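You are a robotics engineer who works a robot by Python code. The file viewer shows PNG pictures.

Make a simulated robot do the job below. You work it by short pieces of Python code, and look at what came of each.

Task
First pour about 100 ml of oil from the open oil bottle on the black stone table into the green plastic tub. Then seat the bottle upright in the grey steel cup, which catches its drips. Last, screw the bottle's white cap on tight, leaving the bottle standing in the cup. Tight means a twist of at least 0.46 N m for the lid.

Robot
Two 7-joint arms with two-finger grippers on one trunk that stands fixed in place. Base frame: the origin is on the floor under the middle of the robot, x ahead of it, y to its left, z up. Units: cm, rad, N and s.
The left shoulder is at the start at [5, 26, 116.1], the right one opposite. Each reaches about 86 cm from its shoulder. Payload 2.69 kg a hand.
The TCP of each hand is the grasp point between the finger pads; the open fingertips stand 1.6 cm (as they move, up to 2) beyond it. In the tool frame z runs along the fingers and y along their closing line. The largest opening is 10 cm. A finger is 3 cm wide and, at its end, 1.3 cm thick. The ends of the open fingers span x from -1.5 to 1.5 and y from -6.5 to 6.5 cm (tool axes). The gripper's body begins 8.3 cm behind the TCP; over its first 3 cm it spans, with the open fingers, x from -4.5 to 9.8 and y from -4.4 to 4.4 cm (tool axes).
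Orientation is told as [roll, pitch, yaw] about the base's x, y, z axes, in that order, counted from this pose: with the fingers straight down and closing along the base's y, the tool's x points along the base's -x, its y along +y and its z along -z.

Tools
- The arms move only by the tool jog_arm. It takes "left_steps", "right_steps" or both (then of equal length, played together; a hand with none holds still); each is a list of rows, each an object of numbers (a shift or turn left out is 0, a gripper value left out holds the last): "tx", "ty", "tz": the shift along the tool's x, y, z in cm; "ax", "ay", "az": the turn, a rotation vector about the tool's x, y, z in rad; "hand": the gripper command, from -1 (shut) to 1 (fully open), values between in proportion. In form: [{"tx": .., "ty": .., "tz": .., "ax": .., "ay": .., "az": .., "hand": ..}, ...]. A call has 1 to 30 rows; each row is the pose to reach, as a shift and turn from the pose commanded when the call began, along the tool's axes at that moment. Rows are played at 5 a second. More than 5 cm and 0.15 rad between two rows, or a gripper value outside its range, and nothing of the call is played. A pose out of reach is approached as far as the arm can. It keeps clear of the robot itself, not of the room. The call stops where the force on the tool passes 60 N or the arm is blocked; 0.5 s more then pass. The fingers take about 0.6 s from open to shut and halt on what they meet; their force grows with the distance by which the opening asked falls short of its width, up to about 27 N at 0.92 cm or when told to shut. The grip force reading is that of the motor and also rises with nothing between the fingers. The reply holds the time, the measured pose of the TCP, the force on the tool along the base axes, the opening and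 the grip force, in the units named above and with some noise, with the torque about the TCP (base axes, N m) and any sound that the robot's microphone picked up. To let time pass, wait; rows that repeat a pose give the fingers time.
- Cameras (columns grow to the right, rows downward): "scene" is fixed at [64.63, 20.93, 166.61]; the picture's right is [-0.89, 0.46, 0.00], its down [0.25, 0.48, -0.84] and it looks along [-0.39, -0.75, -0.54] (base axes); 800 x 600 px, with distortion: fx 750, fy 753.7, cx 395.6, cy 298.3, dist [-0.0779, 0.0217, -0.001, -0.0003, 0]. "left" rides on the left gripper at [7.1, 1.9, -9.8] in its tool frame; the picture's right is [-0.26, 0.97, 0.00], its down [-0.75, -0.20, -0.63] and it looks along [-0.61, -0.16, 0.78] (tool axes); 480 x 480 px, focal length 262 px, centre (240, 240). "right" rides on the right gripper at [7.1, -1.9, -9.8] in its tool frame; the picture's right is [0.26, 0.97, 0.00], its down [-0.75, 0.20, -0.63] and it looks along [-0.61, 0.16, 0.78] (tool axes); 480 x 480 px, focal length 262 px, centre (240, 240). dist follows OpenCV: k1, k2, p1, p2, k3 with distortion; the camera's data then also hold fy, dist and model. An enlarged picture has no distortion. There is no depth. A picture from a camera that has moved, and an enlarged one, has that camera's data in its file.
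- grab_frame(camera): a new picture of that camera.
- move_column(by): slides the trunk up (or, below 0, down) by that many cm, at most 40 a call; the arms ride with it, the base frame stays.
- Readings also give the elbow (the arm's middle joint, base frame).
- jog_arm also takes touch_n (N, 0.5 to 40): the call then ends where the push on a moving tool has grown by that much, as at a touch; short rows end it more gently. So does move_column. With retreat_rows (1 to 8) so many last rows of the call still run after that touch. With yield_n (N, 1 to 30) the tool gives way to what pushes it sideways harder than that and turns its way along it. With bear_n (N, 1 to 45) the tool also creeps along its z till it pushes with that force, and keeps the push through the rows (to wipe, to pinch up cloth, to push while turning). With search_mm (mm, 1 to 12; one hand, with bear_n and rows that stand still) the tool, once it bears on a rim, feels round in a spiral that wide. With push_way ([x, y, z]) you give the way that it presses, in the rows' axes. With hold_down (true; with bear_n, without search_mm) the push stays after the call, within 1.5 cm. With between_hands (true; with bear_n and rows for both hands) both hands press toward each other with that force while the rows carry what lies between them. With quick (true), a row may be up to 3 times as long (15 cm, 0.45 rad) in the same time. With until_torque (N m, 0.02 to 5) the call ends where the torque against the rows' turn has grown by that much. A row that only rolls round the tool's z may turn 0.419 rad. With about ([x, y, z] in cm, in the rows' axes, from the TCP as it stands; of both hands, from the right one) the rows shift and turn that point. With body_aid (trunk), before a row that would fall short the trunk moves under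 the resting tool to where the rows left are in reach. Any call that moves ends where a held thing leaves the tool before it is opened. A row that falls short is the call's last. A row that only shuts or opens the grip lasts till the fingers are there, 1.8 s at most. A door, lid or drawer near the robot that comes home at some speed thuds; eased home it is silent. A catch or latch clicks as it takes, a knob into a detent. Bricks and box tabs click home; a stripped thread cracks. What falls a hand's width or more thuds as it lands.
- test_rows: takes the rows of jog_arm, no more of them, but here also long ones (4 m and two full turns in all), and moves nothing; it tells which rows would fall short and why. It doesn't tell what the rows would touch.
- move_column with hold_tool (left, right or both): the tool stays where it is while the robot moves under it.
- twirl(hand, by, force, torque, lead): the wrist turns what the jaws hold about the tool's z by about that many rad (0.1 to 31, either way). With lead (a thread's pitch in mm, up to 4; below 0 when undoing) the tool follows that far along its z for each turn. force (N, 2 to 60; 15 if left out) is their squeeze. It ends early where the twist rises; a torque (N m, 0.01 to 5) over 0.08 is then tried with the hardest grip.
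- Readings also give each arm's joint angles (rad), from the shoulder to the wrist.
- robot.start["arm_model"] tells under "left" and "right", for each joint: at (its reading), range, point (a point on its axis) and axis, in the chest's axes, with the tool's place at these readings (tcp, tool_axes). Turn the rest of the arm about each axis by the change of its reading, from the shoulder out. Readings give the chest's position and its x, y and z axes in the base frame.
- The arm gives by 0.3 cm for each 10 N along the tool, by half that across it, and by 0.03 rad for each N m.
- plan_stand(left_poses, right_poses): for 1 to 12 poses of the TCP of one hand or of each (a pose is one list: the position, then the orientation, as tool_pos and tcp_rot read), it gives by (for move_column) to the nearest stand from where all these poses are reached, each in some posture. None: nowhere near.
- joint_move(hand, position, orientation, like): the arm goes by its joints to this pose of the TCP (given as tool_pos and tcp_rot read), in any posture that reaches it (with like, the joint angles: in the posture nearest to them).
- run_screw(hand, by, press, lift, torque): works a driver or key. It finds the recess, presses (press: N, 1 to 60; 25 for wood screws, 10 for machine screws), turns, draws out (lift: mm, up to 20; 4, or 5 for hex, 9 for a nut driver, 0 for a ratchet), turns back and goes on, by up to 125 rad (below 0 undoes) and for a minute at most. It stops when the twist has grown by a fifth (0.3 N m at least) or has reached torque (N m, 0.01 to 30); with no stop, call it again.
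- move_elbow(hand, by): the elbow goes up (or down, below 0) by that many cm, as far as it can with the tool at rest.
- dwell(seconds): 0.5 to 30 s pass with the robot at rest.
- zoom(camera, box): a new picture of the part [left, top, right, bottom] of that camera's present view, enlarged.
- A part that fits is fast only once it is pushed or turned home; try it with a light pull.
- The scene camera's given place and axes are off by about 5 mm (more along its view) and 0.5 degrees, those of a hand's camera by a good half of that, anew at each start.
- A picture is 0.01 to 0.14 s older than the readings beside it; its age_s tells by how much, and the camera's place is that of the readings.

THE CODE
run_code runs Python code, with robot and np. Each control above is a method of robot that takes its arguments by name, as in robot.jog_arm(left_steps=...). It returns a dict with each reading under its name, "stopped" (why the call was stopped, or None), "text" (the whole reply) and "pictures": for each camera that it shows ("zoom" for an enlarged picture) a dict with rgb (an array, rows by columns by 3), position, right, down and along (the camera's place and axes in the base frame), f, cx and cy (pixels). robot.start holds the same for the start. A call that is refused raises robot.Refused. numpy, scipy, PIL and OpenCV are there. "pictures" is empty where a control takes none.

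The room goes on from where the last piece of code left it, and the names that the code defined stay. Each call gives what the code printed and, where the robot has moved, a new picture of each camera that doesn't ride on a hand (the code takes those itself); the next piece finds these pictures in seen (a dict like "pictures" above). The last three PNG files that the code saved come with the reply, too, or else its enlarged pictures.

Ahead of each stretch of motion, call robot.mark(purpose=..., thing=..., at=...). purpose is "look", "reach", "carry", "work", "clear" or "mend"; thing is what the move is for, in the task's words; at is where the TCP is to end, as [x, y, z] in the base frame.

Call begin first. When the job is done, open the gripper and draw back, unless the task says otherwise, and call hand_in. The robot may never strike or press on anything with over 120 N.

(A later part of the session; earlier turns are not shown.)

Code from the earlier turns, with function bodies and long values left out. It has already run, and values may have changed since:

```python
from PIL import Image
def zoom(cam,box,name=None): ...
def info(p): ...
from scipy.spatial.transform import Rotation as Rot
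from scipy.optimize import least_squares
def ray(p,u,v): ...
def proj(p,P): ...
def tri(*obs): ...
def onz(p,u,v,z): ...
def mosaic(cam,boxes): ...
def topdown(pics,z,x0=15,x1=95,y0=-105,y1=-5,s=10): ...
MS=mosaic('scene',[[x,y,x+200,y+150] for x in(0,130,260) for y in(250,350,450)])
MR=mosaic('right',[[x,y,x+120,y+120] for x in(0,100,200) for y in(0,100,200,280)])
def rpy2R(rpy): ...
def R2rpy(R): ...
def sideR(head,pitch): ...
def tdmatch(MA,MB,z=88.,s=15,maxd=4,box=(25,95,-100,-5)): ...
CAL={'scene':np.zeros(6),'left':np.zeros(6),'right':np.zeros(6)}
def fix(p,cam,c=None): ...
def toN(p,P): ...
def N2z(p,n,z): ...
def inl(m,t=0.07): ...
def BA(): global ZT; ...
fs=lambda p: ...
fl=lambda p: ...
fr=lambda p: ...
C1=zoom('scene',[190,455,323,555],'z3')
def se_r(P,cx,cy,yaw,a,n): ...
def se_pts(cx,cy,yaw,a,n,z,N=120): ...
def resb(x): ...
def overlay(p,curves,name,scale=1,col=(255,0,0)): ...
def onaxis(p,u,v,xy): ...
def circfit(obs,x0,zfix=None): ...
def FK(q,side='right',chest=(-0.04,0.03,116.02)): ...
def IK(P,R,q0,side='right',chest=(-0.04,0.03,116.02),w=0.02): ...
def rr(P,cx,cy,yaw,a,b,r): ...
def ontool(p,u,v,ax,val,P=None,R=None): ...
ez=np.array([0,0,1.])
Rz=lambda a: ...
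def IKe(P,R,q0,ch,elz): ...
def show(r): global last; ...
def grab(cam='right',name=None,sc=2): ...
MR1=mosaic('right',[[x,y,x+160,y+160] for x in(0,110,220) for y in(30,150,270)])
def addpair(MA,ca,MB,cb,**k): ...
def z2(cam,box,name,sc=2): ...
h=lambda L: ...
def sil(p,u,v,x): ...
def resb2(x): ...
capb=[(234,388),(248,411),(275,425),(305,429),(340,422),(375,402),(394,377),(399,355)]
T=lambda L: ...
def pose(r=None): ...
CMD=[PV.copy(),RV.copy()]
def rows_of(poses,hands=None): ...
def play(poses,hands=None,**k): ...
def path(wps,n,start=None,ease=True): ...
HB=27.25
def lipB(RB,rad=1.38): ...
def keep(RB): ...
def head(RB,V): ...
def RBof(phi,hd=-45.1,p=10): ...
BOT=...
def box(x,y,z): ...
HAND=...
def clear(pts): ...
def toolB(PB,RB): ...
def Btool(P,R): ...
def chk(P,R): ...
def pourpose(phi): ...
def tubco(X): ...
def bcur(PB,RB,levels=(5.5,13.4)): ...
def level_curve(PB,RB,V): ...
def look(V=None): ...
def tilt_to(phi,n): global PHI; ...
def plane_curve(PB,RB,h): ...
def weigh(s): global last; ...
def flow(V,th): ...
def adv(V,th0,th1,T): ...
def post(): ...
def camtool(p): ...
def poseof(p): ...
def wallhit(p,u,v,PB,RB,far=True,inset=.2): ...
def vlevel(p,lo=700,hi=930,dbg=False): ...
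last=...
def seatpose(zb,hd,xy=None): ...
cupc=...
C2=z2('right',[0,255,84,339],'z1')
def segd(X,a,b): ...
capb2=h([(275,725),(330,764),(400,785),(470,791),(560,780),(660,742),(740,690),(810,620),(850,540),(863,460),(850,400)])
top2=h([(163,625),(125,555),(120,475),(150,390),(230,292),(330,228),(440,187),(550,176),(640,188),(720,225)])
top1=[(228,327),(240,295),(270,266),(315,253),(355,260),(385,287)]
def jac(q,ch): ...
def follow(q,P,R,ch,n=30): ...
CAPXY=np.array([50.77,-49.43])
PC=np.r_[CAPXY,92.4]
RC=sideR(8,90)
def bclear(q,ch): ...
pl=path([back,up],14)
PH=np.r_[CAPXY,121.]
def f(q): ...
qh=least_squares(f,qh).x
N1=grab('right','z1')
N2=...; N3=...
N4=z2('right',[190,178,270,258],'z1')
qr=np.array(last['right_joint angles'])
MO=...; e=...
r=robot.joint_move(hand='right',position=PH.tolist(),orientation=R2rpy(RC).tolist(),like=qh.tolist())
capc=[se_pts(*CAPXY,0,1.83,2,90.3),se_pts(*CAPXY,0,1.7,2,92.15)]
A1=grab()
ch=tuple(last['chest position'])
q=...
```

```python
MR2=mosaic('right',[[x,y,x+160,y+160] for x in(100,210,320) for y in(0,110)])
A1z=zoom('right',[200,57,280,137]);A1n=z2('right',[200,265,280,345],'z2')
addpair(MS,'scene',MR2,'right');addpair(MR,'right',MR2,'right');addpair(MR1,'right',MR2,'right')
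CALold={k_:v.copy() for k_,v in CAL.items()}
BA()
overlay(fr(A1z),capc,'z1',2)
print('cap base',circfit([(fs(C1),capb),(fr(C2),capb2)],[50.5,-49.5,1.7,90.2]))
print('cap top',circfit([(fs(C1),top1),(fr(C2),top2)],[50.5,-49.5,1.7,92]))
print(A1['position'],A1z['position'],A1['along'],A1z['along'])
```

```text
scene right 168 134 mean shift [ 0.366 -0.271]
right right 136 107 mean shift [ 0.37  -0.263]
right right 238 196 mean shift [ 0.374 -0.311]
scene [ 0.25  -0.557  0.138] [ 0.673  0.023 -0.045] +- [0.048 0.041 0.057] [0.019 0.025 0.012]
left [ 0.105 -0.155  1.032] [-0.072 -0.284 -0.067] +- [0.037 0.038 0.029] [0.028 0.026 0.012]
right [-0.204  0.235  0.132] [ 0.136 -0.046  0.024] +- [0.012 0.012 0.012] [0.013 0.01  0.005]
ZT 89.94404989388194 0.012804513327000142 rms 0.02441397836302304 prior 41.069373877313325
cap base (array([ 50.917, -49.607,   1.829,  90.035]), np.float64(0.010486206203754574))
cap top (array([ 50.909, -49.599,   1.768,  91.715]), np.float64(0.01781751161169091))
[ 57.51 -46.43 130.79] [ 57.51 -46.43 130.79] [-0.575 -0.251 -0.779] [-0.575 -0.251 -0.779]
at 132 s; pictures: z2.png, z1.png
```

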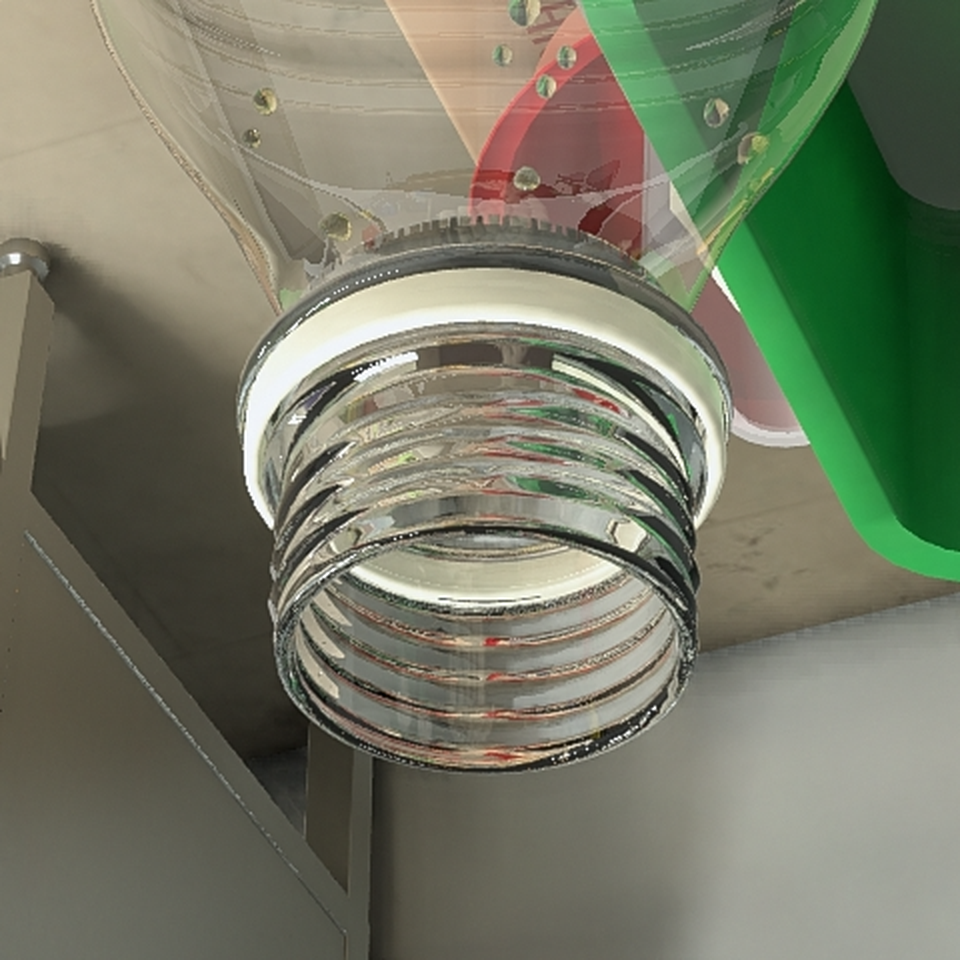

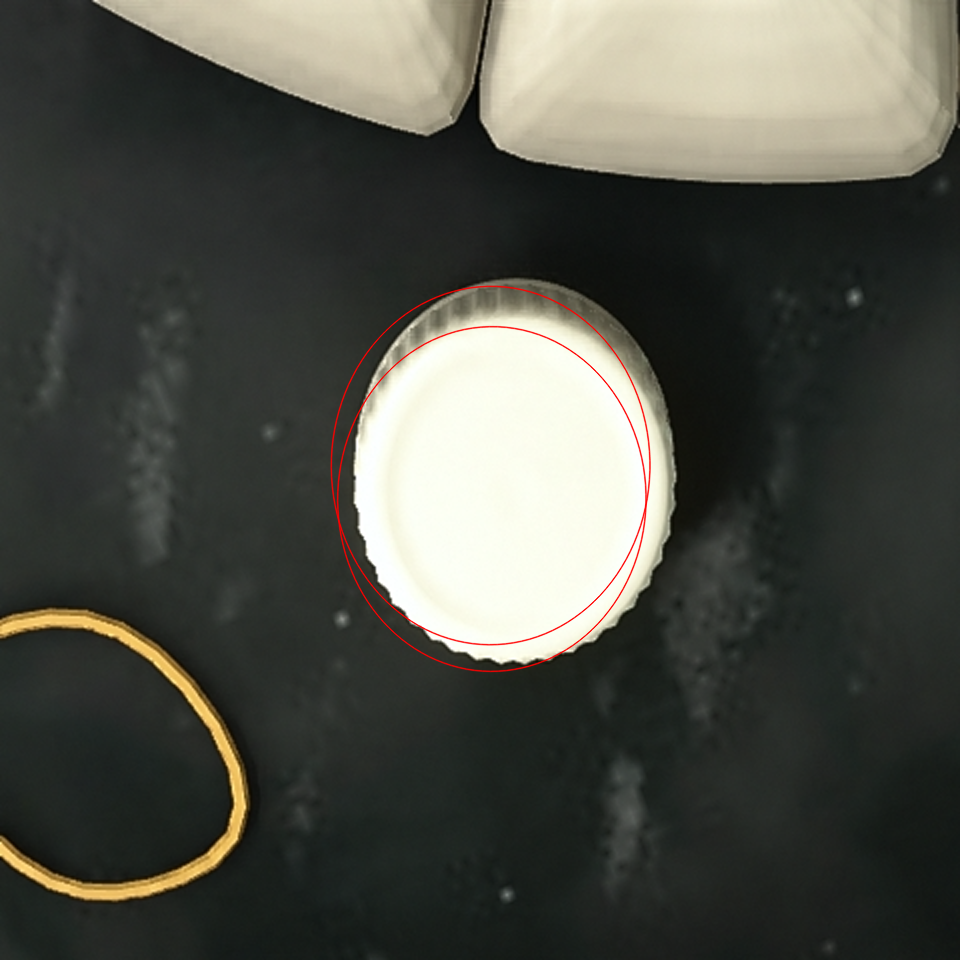

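```python
top3=h([(354,480),(365,548),(405,620),(460,654),(520,664),(590,643),(650,585),(676,480)])
print(circfit([(fs(C1),top1),(fr(C2),top2),(fr(A1z),top3)],[50.5,-49.5,1.7,92]),circfit([(fr(A1z),top3)],[50.5,-49.5,1.7],91.7))
mo3=h([(275,650),(300,590),(380,545),(490,526),(600,546),(670,595),(699,650),(675,710),(600,757),(490,773),(380,757),(300,705)])
mo1=h([(311,320),(335,252),(400,198),(490,179),(600,203),(690,272),(738,375),(720,465),(650,528),(550,545),(440,512),(350,432)])
mo2=[(326,207),(335,188),(350,177),(466,180),(475,200),(460,223),(400,240),(345,229)]
MO,e=circfit([(fr(N4),mo1),(fs(N3),mo2),(fr(A1n),mo3)],[39,-54,1.5,118]);print('mouth',MO,e)
BW=BOT@Rz(np.radians(-65)).T+np.r_[MO[:2],MO[3]-HB]
CAPXY=np.array([50.92,-49.66]);PC=np.r_[CAPXY,92.15]
robot.mark(purpose='reach',thing='white cap',at=PC.tolist())
pl=path([(np.r_[CAPXY,98.],RC)],12)
r=play(pl,list(np.linspace(.9,.14,10))+[None]*2)
capc=[se_pts(*CAPXY,0,1.83,2,90.0),se_pts(*CAPXY,0,1.77,2,91.7)]
A2=grab();overlay(fr(A2),capc,'z1',2)
G6=zoom('scene',[150,190,450,560],'z2')
q=np.array(last['right_joint angles']);print(bclear(q,ch));q=follow(q,PC,RC,ch);print(q,bclear(q,ch))
```

```text
(array([ 50.913, -49.623,   1.786,  91.67 ]), np.float64(0.02457946934649183)) (array([ 50.927, -49.649,   1.793]), np.float64(0.011360845857042981))
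mouth [ 39.428 -54.07    1.499 117.617] 0.052386676602440105
t 134.9 stop None pos [51.08, -49.64, 97.94] rot [-0.003, -0.004, -2.999] F [0.6, 0.3, 0.7] None T [0.02, -0.01, -0.01] w 5.69 0.0 q [-0.935, 2.304, 0.284, 1.408, -0.918, 0.96, -0.063] elb [24.27, -50.26, 135.7] chest 123.98
["right joints allow a turn about the tool's z of: [3.316, -2.967]"]
(3.5, 7.7)
[-1.092  2.315  0.31   1.369 -0.917  0.845 -0.066] (3.3, 4.4)
at 135 s; pictures: scene, z1.png, z2.png
```

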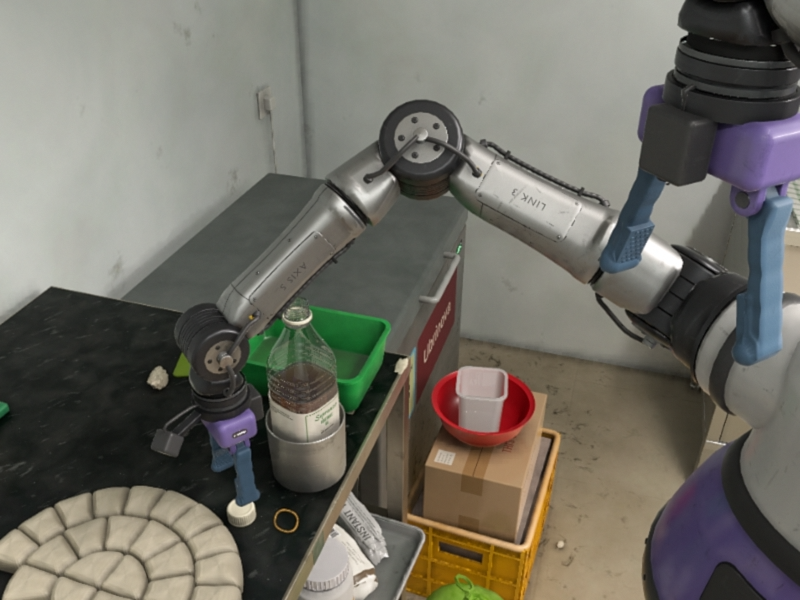

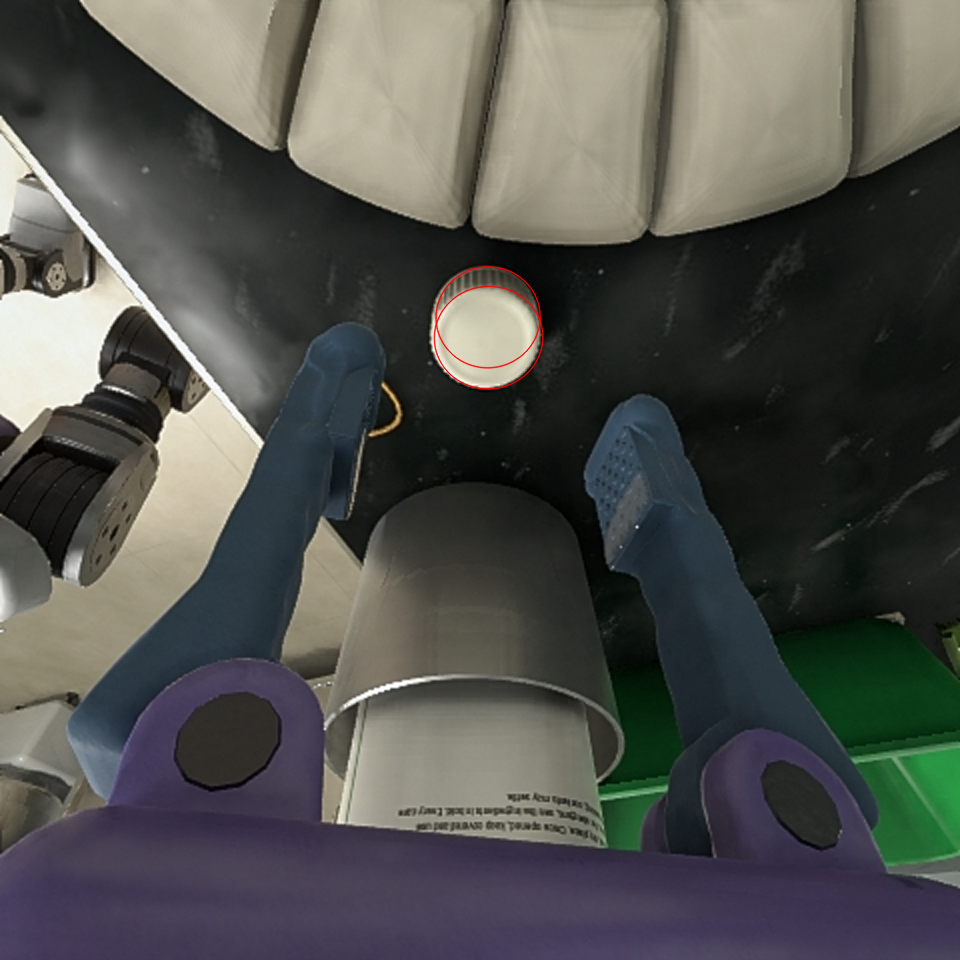

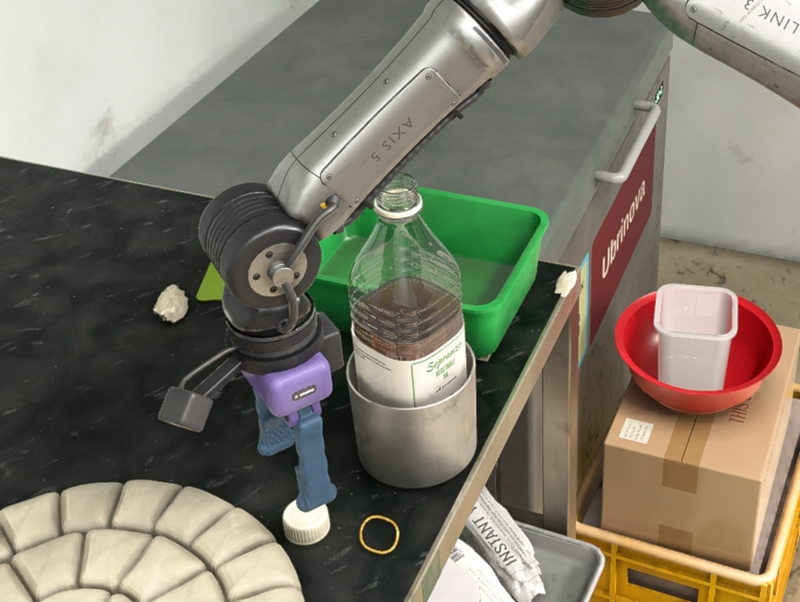

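```python
r=robot.move_elbow(hand='right',by=3.5);show(r);print([l for l in r['text'].split('\n') if not l.startswith(('left_','right_','clock','trunk','chest'))])
ch=tuple(last['chest position'])
q=np.array(last['right_joint angles']);print(bclear(q,ch));q=follow(q,PC,RC,ch);print(q,bclear(q,ch))
A3=zoom('right',[130,110,350,330]);overlay(fr(A3),capc,'z1',2)
```

```text
t 135.8 stop None pos [51.05, -49.63, 97.91] rot [-0.001, -0.002, -3.001] F [-0.3, 0.4, -1.2] None T [0.01, 0.03, 0.0] w 5.69 0.1 q [-0.897, 2.485, 0.033, 1.41, -0.586, 0.824, -0.241] elb [26.76, -45.88, 138.45] chest 124.08
[]
(3.5, 8.8)
[-1.047  2.477  0.07   1.368 -0.585  0.729 -0.246] (3.3, 6.2)
at 136 s; pictures: scene, z1.png
```

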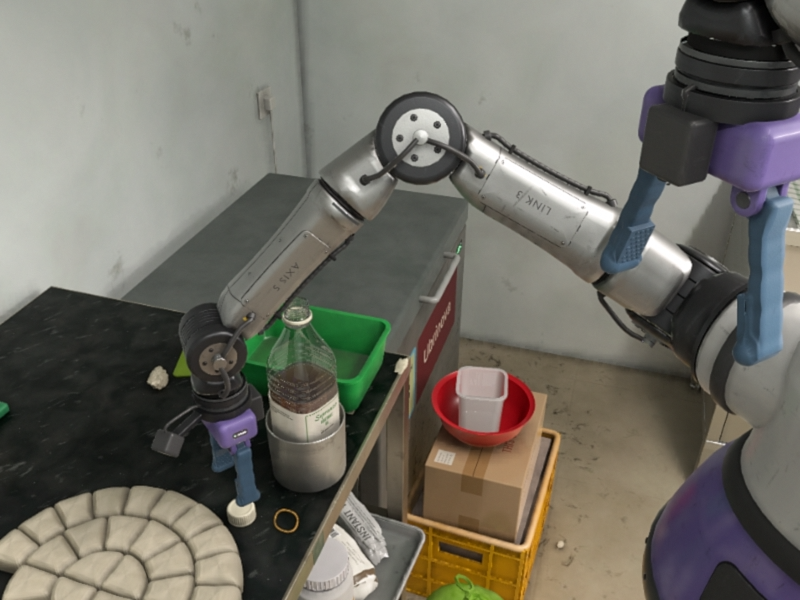

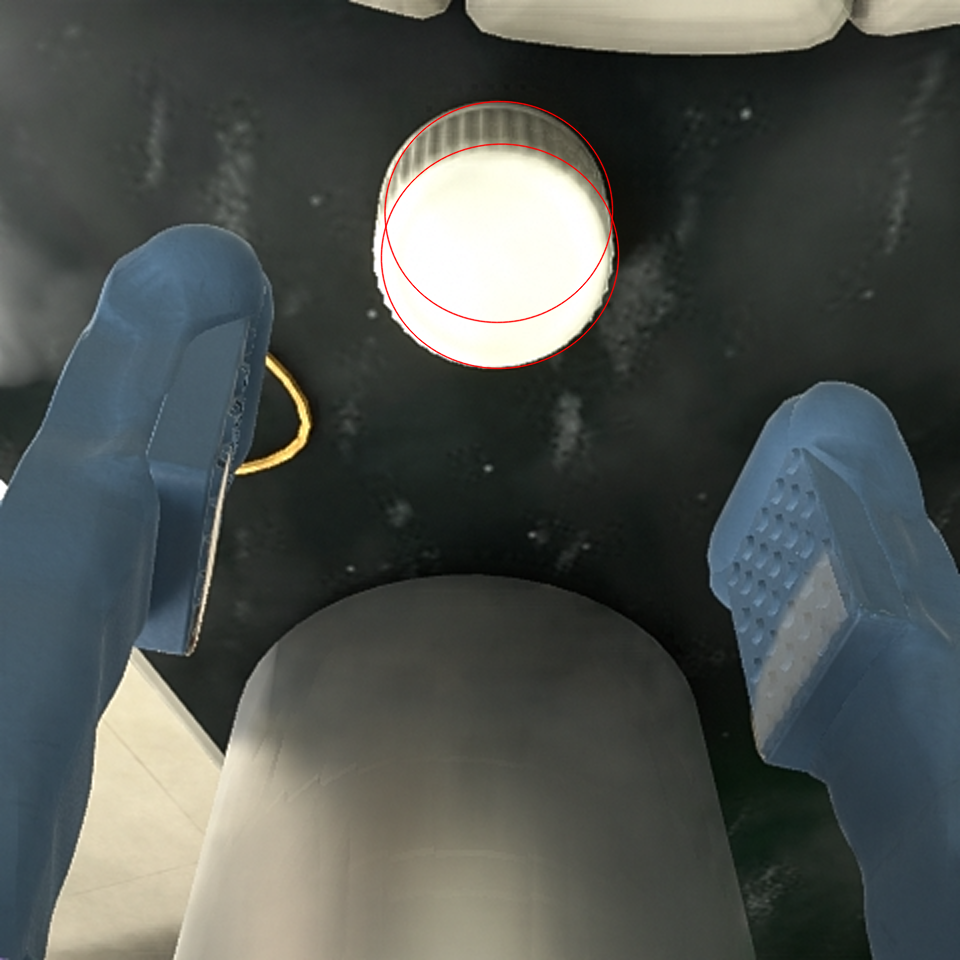

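```python
CAPXY=np.array([50.91,-49.58])
r=play([(np.r_[CAPXY-[.06,0],z],RC) for z in(97,95,93.5,92.7,92.3,92.12)],touch_n=4)
q=np.array(last['right_joint angles']);print(bclear(q,tuple(last['chest position'])))
capc=[se_pts(*CAPXY,0,1.83,2,90.0),se_pts(*CAPXY,0,1.77,2,91.7)]
P,R=pose();print('cap in tool',R.T@(np.r_[CAPXY,91]-P))
A4=zoom('right',[130,110,350,330]);overlay(fr(A4),capc,'z1',2)
G6=zoom('scene',[175,440,308,540],'z2')
```

```text
t 138.8 stop None pos [50.82, -49.61, 92.13] rot [-0.001, -0.002, -2.999] F [0.0, -0.5, -0.2] None T [0.02, 0.02, 0.03] w 5.69 0.2 q [-1.054, 2.417, 0.152, 1.374, -0.717, 0.766, -0.171] elb [27.53, -47.62, 134.7] chest 124.08
["right joints allow a turn about the tool's z of: [3.316, -2.967]"]
(3.3, 5.6)
cap in tool [ 0.096 -0.016  1.13 ]
at 139 s; pictures: scene, z1.png, z2.png
```

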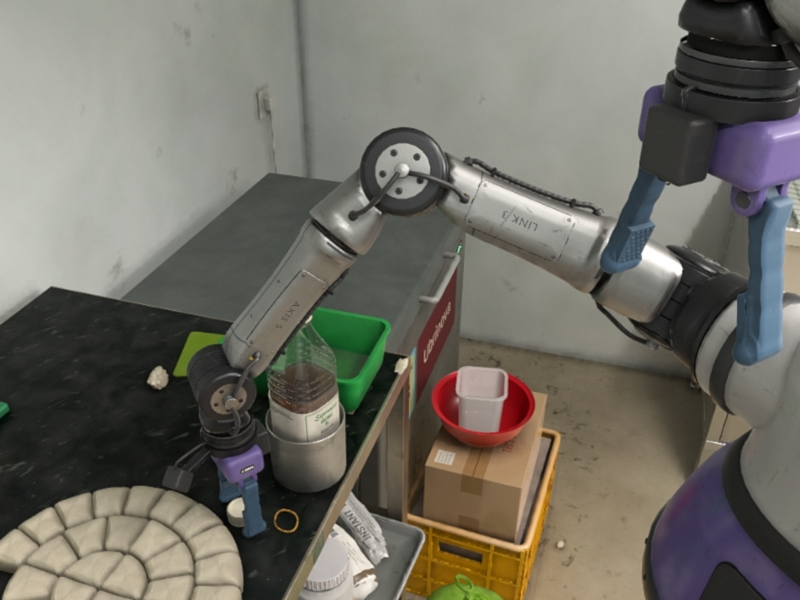

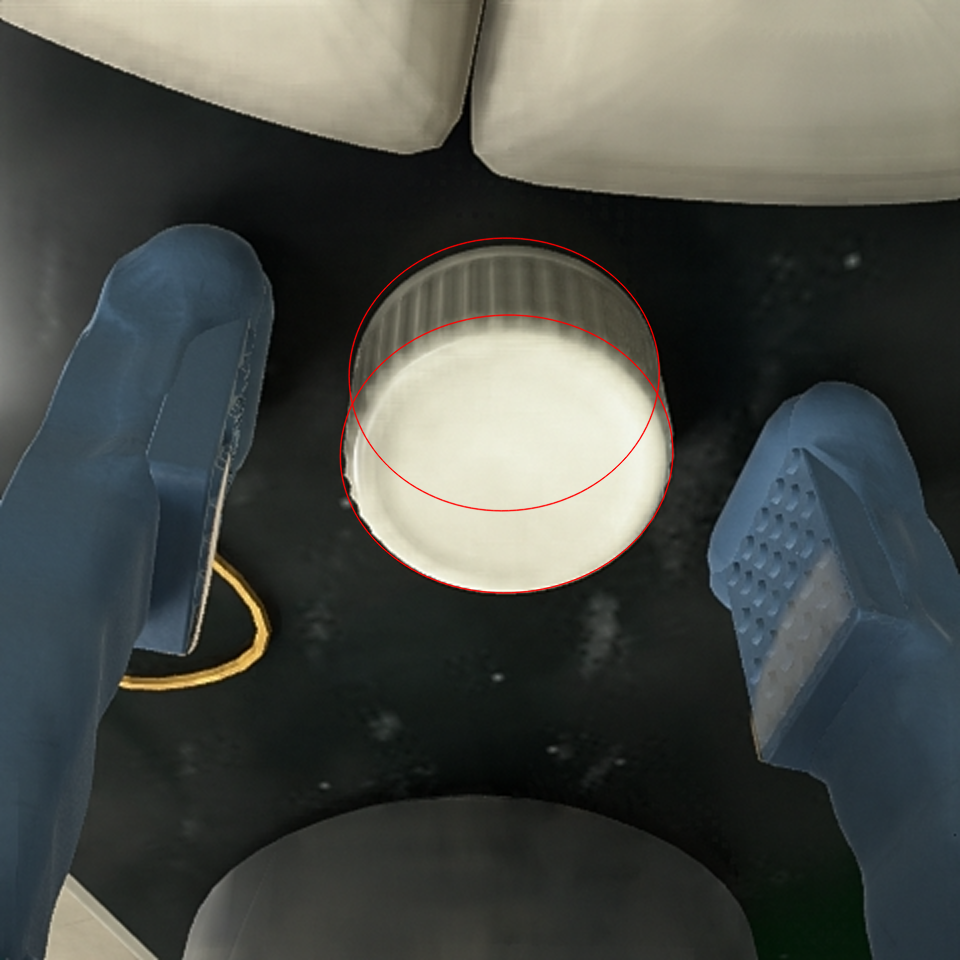

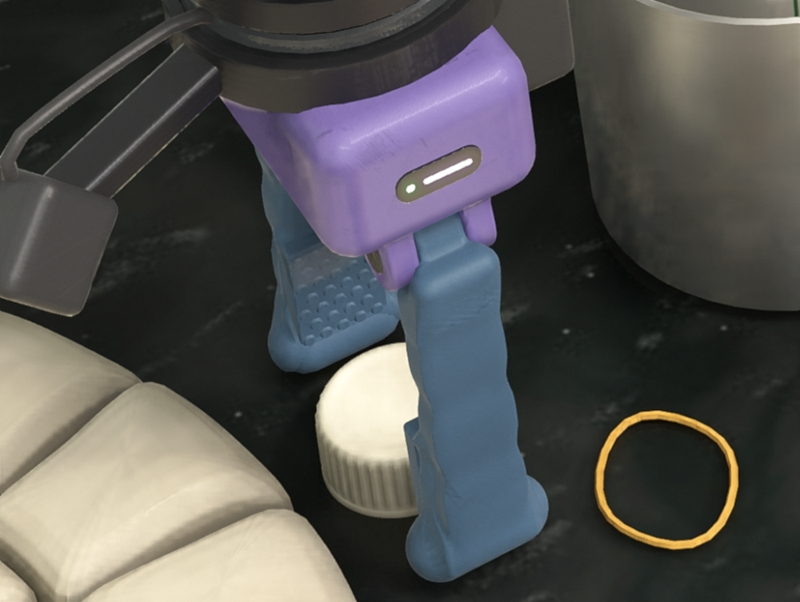

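```python
r=play([tuple(CMD)]*2,[-.22,-1])
A5=z2('right',[130,110,350,330],'z1')
HN=145
PN=np.r_[MO[:2],121.0]
pl=path([(CMD[0]+[0.1,0,5],sideR(14,90)),(np.r_[CAPXY+[-.3,0],114],sideR(65,90)),(np.array([46.5,-51.3,122.6]),sideR(105,90)),(PN,sideR(HN,90))],28)
q=np.array(last['right_joint angles']);prev=tuple(CMD)
from scipy.spatial import cKDTree
HAND2=np.vstack([box((-1.8,1.8),(-3.4,3.4),(-2,2.15)),box((-1.5,1.5),(-4.4,4.4),(-7,-3)),HAND[432:]])
for P,R in pl:
    q=follow(q,P,R,ch,3);print(P,round(Rot.from_matrix(R@prev[1].T).magnitude(),3),round(cKDTree(BW).query(HAND2@R.T+P)[0].min(),1),bclear(q,ch)[1],q);prev=(P,R)
print(robot.test_rows(right_steps=rows_of(pl))['text'])
```

```text
t 139.8 stop None pos [50.82, -49.61, 92.13] rot [-0.001, -0.002, -2.999] F [1.1, 0.1, 0.0] [0.0, -0.09, -0.19] T [-0.01, -0.02, -0.03] w 3.65 27.1 q [-1.054, 2.417, 0.152, 1.374, -0.717, 0.766, -0.169] elb [27.67, -47.63, 134.78] chest 124.08
["right joints allow a turn about the tool's z of: [3.316, -2.967]"]
[ 50.871 -49.58   92.931] 0.014 3.3 5.8 [-1.032  2.414  0.148  1.38  -0.722  0.779 -0.179]
[ 50.9  -49.58  94.04] 0.02 3.3 6.3 [-1.001  2.411  0.144  1.39  -0.727  0.8   -0.195]
[ 50.931 -49.58   95.391] 0.027 3.4 6.9 [-0.965  2.407  0.14   1.401 -0.735  0.825 -0.217]
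[ 50.95  -49.58   96.886] 0.037 3.5 7.7 [-0.926  2.402  0.138  1.411 -0.743  0.855 -0.248]
[ 50.948 -49.58   98.455] 0.048 3.6 8.5 [-0.886  2.396  0.138  1.42  -0.754  0.889 -0.289]
[ 50.942 -49.58  100.148] 0.061 3.7 9.5 [-0.845  2.388  0.141  1.427 -0.766  0.927 -0.343]
[ 50.928 -49.58  101.933] 0.075 3.9 10.6 [-0.803  2.38   0.147  1.432 -0.779  0.969 -0.41 ]
[ 50.907 -49.58  103.782] 0.088 4.4 11.8 [-0.763  2.371  0.157  1.435 -0.793  1.014 -0.49 ]
[ 50.877 -49.58  105.666] 0.099 5.1 13.1 [-0.725  2.361  0.171  1.434 -0.807  1.063 -0.582]
[ 50.837 -49.58  107.561] 0.109 5.6 14.5 [-0.689  2.352  0.187  1.43  -0.821  1.113 -0.684]
[ 50.786 -49.58  109.445] 0.116 5.2 15.9 [-0.657  2.343  0.207  1.423 -0.834  1.165 -0.794]
[ 50.724 -49.58  111.3  ] 0.12 4.9 17.4 [-0.629  2.335  0.229  1.414 -0.846  1.216 -0.91 ]
[ 50.651 -49.58  113.11 ] 0.121 5.0 18.8 [-0.603  2.328  0.251  1.401 -0.856  1.266 -1.027]
[ 50.522 -49.603 114.913] 0.118 5.4 20.2 [-0.579  2.323  0.274  1.388 -0.865  1.316 -1.143]
[ 50.099 -49.768 116.919] 0.121 5.7 21.8 [-0.545  2.313  0.292  1.379 -0.876  1.37  -1.262]
[ 49.42  -50.057 118.926] 0.122 5.4 23.3 [-0.505  2.299  0.307  1.373 -0.89   1.426 -1.385]
[ 48.577 -50.421 120.678] 0.123 4.7 24.6 [-0.463  2.282  0.319  1.373 -0.906  1.477 -1.507]
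[ 47.663 -50.813 121.95 ] 0.121 4.4 25.5 [-0.425  2.261  0.328  1.38  -0.926  1.519 -1.625]
[ 46.76  -51.193 122.564] 0.118 4.2 25.9 [-0.391  2.234  0.332  1.397 -0.95   1.548 -1.736]
[ 45.886 -51.549 122.598] 0.113 3.7 25.8 [-0.361  2.202  0.332  1.423 -0.977  1.566 -1.84 ]
[ 44.946 -51.924 122.567] 0.108 3.2 25.6 [-0.326  2.168  0.329  1.451 -1.006  1.584 -1.938]
[ 43.971 -52.307 122.48 ] 0.102 3.0 25.4 [-0.289  2.133  0.322  1.48  -1.035  1.603 -2.03 ]
[ 43.003 -52.686 122.324] 0.095 2.8 25.2 [-0.25   2.097  0.312  1.509 -1.064  1.623 -2.115]
[ 42.077 -53.046 122.1  ] 0.086 2.6 24.9 [-0.21   2.061  0.3    1.537 -1.093  1.642 -2.192]
[ 41.227 -53.375 121.825] 0.076 2.3 24.5 [-0.17   2.026  0.286  1.563 -1.121  1.661 -2.259]
[ 40.486 -53.662 121.527] 0.064 2.0 24.2 [-0.133  1.994  0.272  1.586 -1.147  1.679 -2.316]
[ 39.878 -53.896 121.239] 0.052 1.7 23.9 [-0.1    1.965  0.258  1.605 -1.17   1.695 -2.362]
[ 39.428 -54.07  121.   ] 0.038 1.5 23.7 [-0.074  1.944  0.246  1.619 -1.188  1.708 -2.396]
every row is in reach
at 140 s; pictures: scene, z1.png
```

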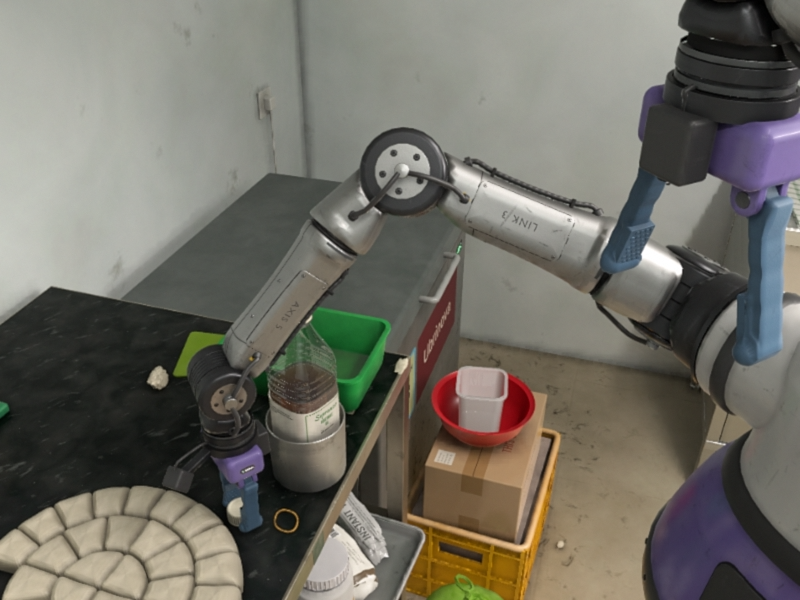

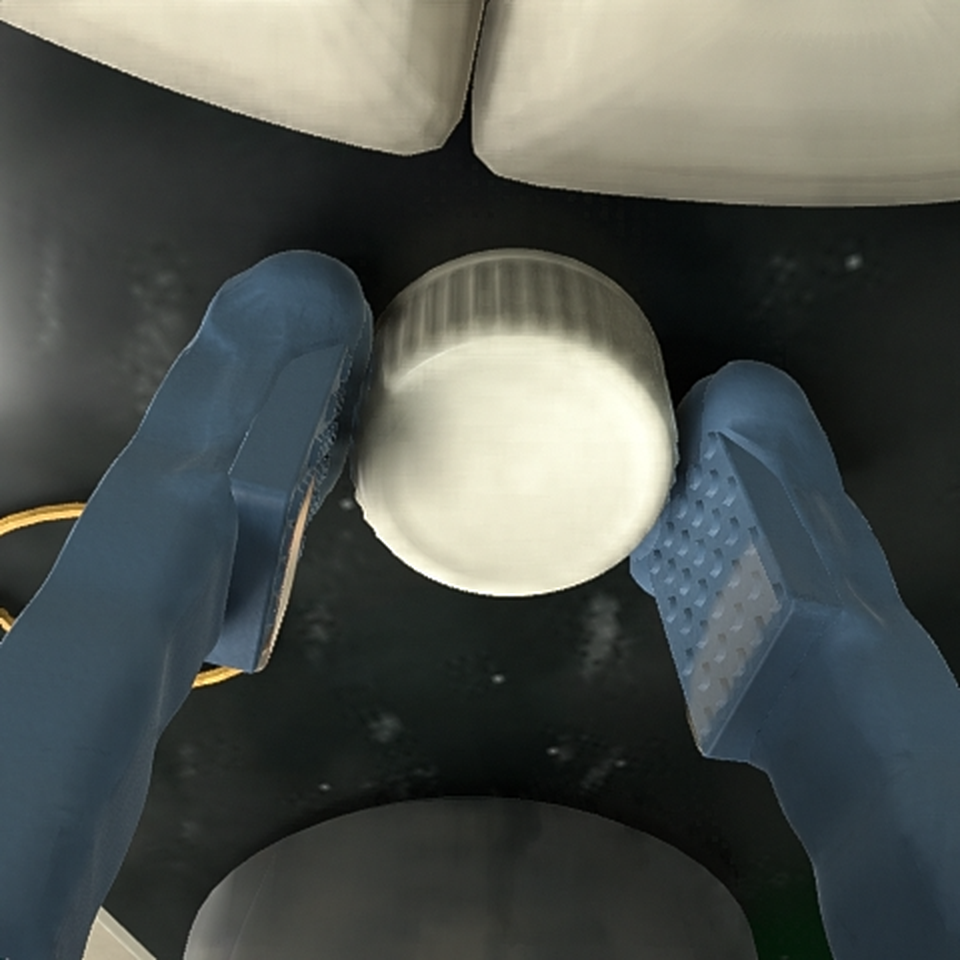

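```python
robot.mark(purpose='carry',thing='white cap',at=[float(MO[0]),float(MO[1]),118.6])
r=play(pl)
P,R=pose()
def capcur(P,R,off=(0.03,0.07)):
    return [se_pts(*off,0,1.80,2,2.13)@R.T+P,se_pts(*off,0,1.75,2,.45)@R.T+P]
neck=[se_pts(*MO[:2],0,1.5,2,MO[3]),se_pts(*MO[:2],0,1.87,2,MO[3]-2.2)]
A6=zoom('right',[150,90,330,270]);overlay(fr(A6),capcur(P,R)+neck,'z1',2)
G7=zoom('scene',[230,245,363,345]);overlay(fs(G7),capcur(P,R)+neck,'z2')
Image.fromarray(A6['rgb']).resize((960,960),Image.LANCZOS).save('z3.png')
```

```text
t 145.9 stop None pos [39.42, -54.17, 121.06] rot [0.004, 0.003, -0.613] F [0.4, 0.1, -0.2] None T [0.06, -0.02, 0.03] w 3.65 27.0 q [-0.086, 1.929, 0.269, 1.62, -1.201, 1.719, -2.389] elb [7.67, -56.58, 136.0] chest 124.3
["right joints allow a turn about the tool's z of: [5.76, -0.524]"]
at 146 s; pictures: scene, z1.png, z2.png, z3.png
```

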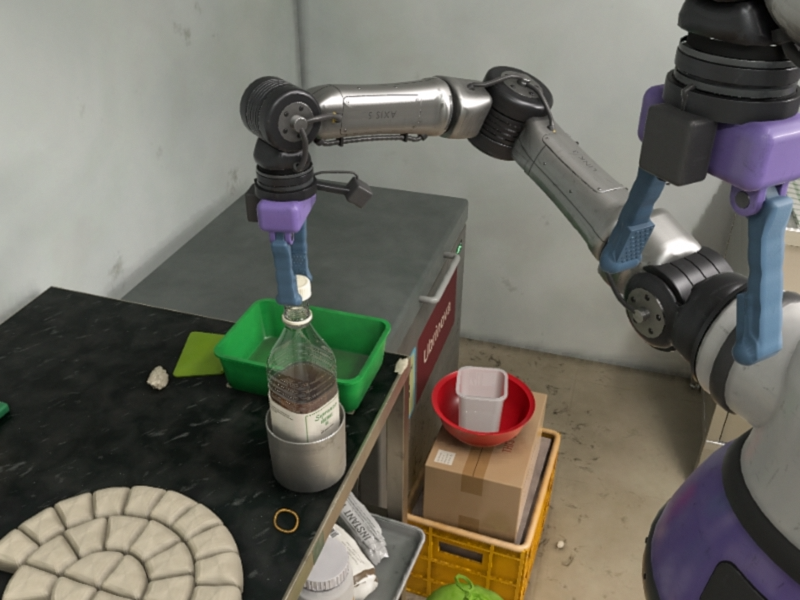

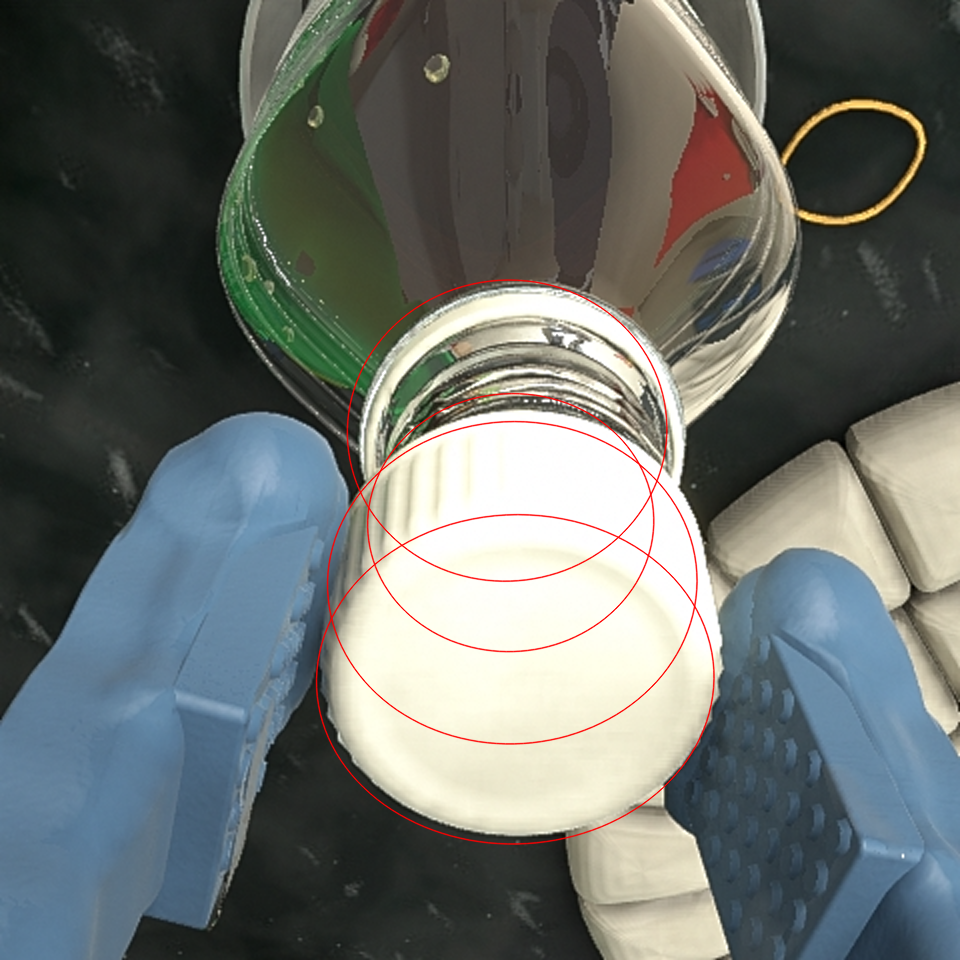

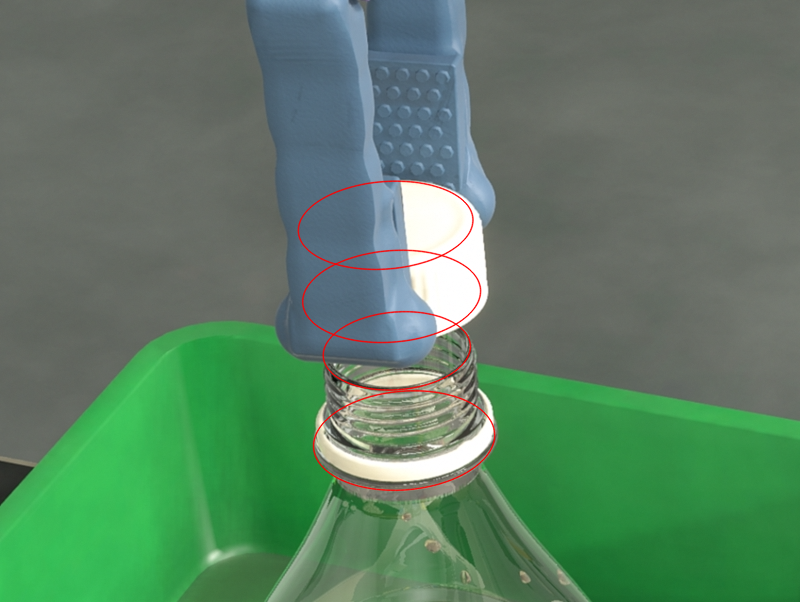

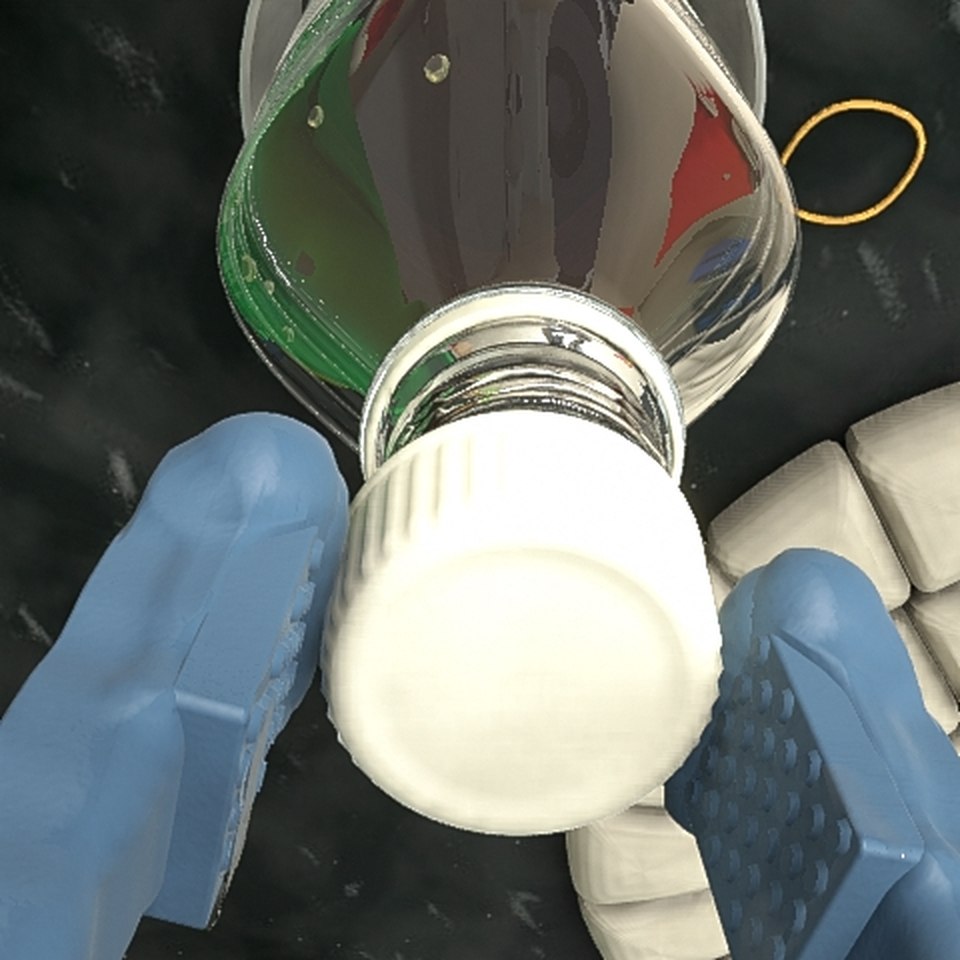

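```python
def circtool(p,pts,P,R,z=None,rad=None):
    def f(x):
        zz=z if z is not None else x[2];rr_=rad if rad is not None else x[2]
        return [np.linalg.norm(ontool(p,u,v,2,zz,P,R)[:2]-x[:2])-rr_ for u,v in pts]
    s=least_squares(f,[0,0,2.]);return s.x,s.fun.std().round(3)
P,R=poseof(A6);print(P,pose()[0])
ringp=h([(359,450),(366,398),(395,345),(450,299),(520,281),(590,293),(645,333),(678,385),(688,440)])
capbp=h([(352,500),(380,466),(430,431),(480,415),(525,411),(580,418),(630,441),(675,482)])
captp=h([(321,660),(335,735),(380,788),(440,822),(520,835),(600,822),(665,785),(705,735),(722,665)])
print('ring',circtool(fr(A6),ringp,P,R,z=P[2]-(MO[3]-2.2)),circtool(fr(A6),ringp,P,R,rad=1.87))
print('cap base',circtool(fr(A6),capbp,P,R,z=2.05),circtool(fr(A6),capbp,P,R,rad=1.82))
print('cap top',circtool(fr(A6),captp,P,R,z=.45),circtool(fr(A6),captp,P,R,rad=1.77))
ring1=h([(204,490),(230,590),(300,680),(400,737),(500,748),(600,725),(670,672),(710,590)]);ring2=[(314,290),(330,320),(370,337),(410,340),(460,328),(490,303),(497,280)]
ring3=h([(236,410),(255,350),(310,292),(400,252),(490,241),(590,256),(670,300),(720,360),(733,405)])
print(circfit([(fr(N4),ring1),(fs(N3),ring2),(fr(A1n),ring3),(fr(A6),ringp)],[39,-54,1.8,115.5]))
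print(R)
```

```text
[ 39.399 -54.218 121.002] [ 39.42 -54.17 121.06]
ring (array([0.02 , 0.323, 1.922]), np.float64(0.012)) (array([0.205, 0.26 , 5.164]), np.float64(0.012))
cap base (array([0.139, 0.157, 1.826]), np.float64(0.003)) (array([0.16 , 0.15 , 2.012]), np.float64(0.003))
cap top (array([0.128, 0.159, 1.77 ]), np.float64(0.007)) (array([0.13 , 0.158, 0.447]), np.float64(0.007))
(array([ 39.485, -53.982,   1.89 , 115.513]), np.float64(0.061539218958631216))
[[-0.819  0.574 -0.001]
 [ 0.574  0.819  0.005]
 [ 0.004  0.003 -1.   ]]
at 146 s; pictures: none, as the robot has not moved
```

```python
NXY=MO[:2]+[.04,-.01];RN=sideR(HN,90)
r=play([(np.r_[NXY,z],RN) for z in(120.5,120.1,119.85,119.6,119.35,119.1,118.85,118.6,118.35,118.1)],touch_n=4)
A7=z2('right',[150,90,330,270],'z1');G7=zoom('scene',[230,255,363,355],'z2');print(poseof(A7)[0])
```

```text
t 147.6 stop stopped in row 6 (right hand): the force on the tool changed by as much as was asked; the commanded pose now lies on the row's line, as far along as the tool got pos [39.44, -54.19, 119.86] rot [0.004, 0.003, -0.613] F [0.5, -0.6, 1.9] None T [-0.01, 0.02, 0.0] w 3.65 26.9 q [-0.086, 1.909, 0.253, 1.635, -1.218, 1.702, -2.382] elb [8.02, -56.74, 135.46] chest 124.3
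["right joints allow a turn about the tool's z of: [5.76, -0.524]", "stopped in row 6 (right hand): the force on the tool changed by as much as was asked; the commanded pose now lies on the row's line, as far along as the tool got"]
[ 39.486 -54.322 119.799]
at 148 s; pictures: scene, z1.png, z2.png
```

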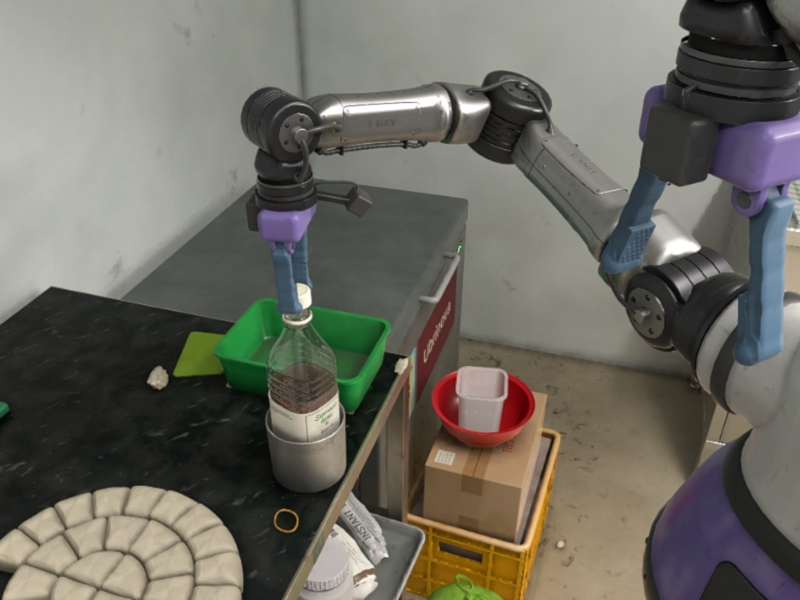

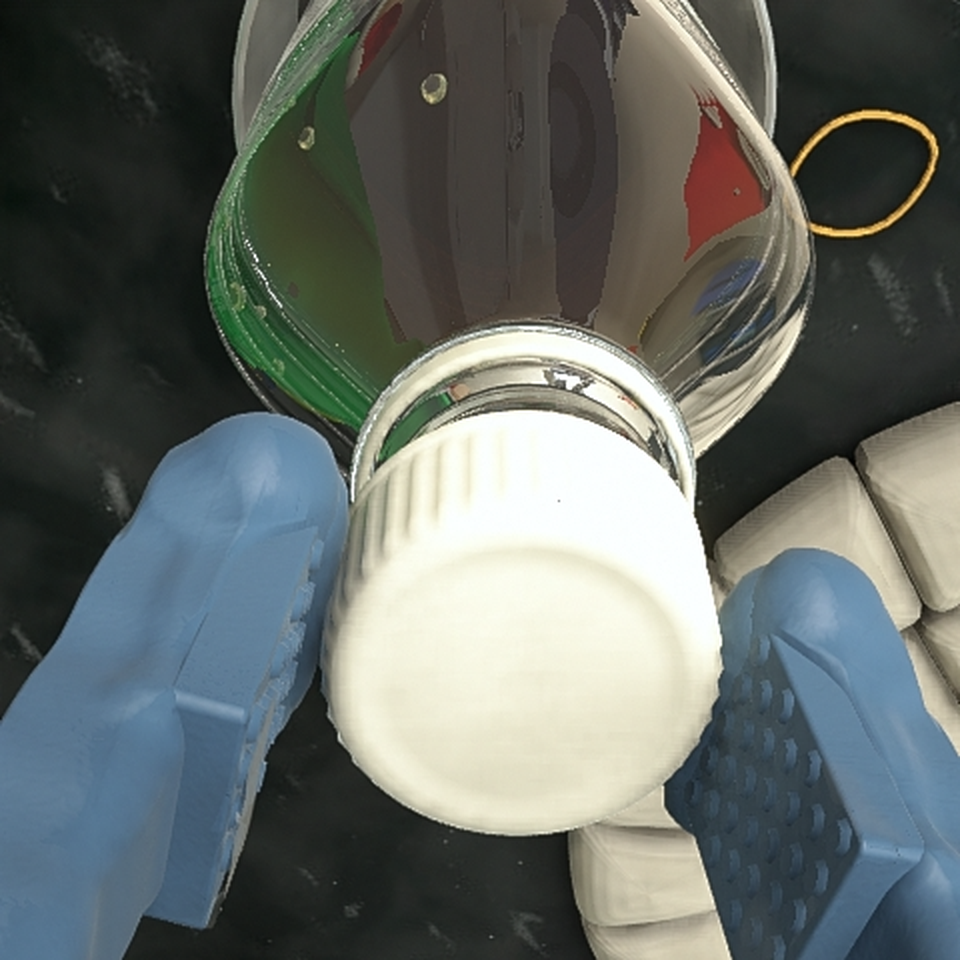

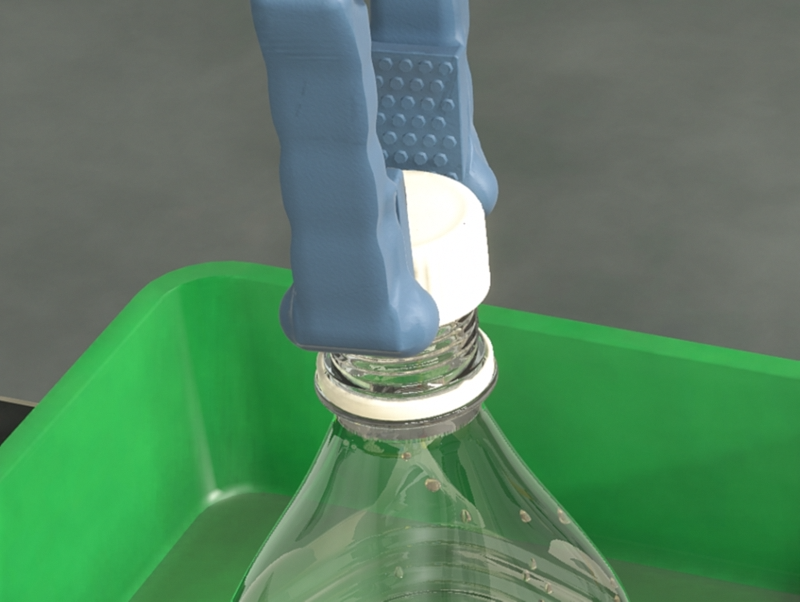

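```python
P,R=poseof(A7)
ringp2=h([(349,480),(357,438),(388,385),(445,339),(525,319),(600,333),(655,372),(688,425),(698,480)])
for rad in(1.86,1.88,1.9): print('ring',circtool(fr(A7),ringp2,P,R,rad=rad),circtool(fr(A6),ringp,*poseof(A6),rad=rad))
A8=z2('right',[208,140,288,220],'z1');G8=zoom('scene',[263,278,330,328],'z2');print(poseof(A8)[0],G8['f'])
Lz=z2('left',[0,120,160,280],'z3');print(proj(fl(Lz),[[*MO[:2],118]]))
```

```text
ring (array([0.258, 0.224, 3.923]), np.float64(0.009)) (array([0.24 , 0.248, 5.084]), np.float64(0.012))
ring (array([0.188, 0.248, 4.071]), np.float64(0.009)) (array([0.17 , 0.272, 5.244]), np.float64(0.012))
ring (array([0.118, 0.271, 4.218]), np.float64(0.009)) (array([0.099, 0.296, 5.404]), np.float64(0.012))
[ 39.486 -54.322 119.799] 8916.8
[[-55.536 360.181]]
at 148 s; pictures: z1.png, z2.png, z3.png
```

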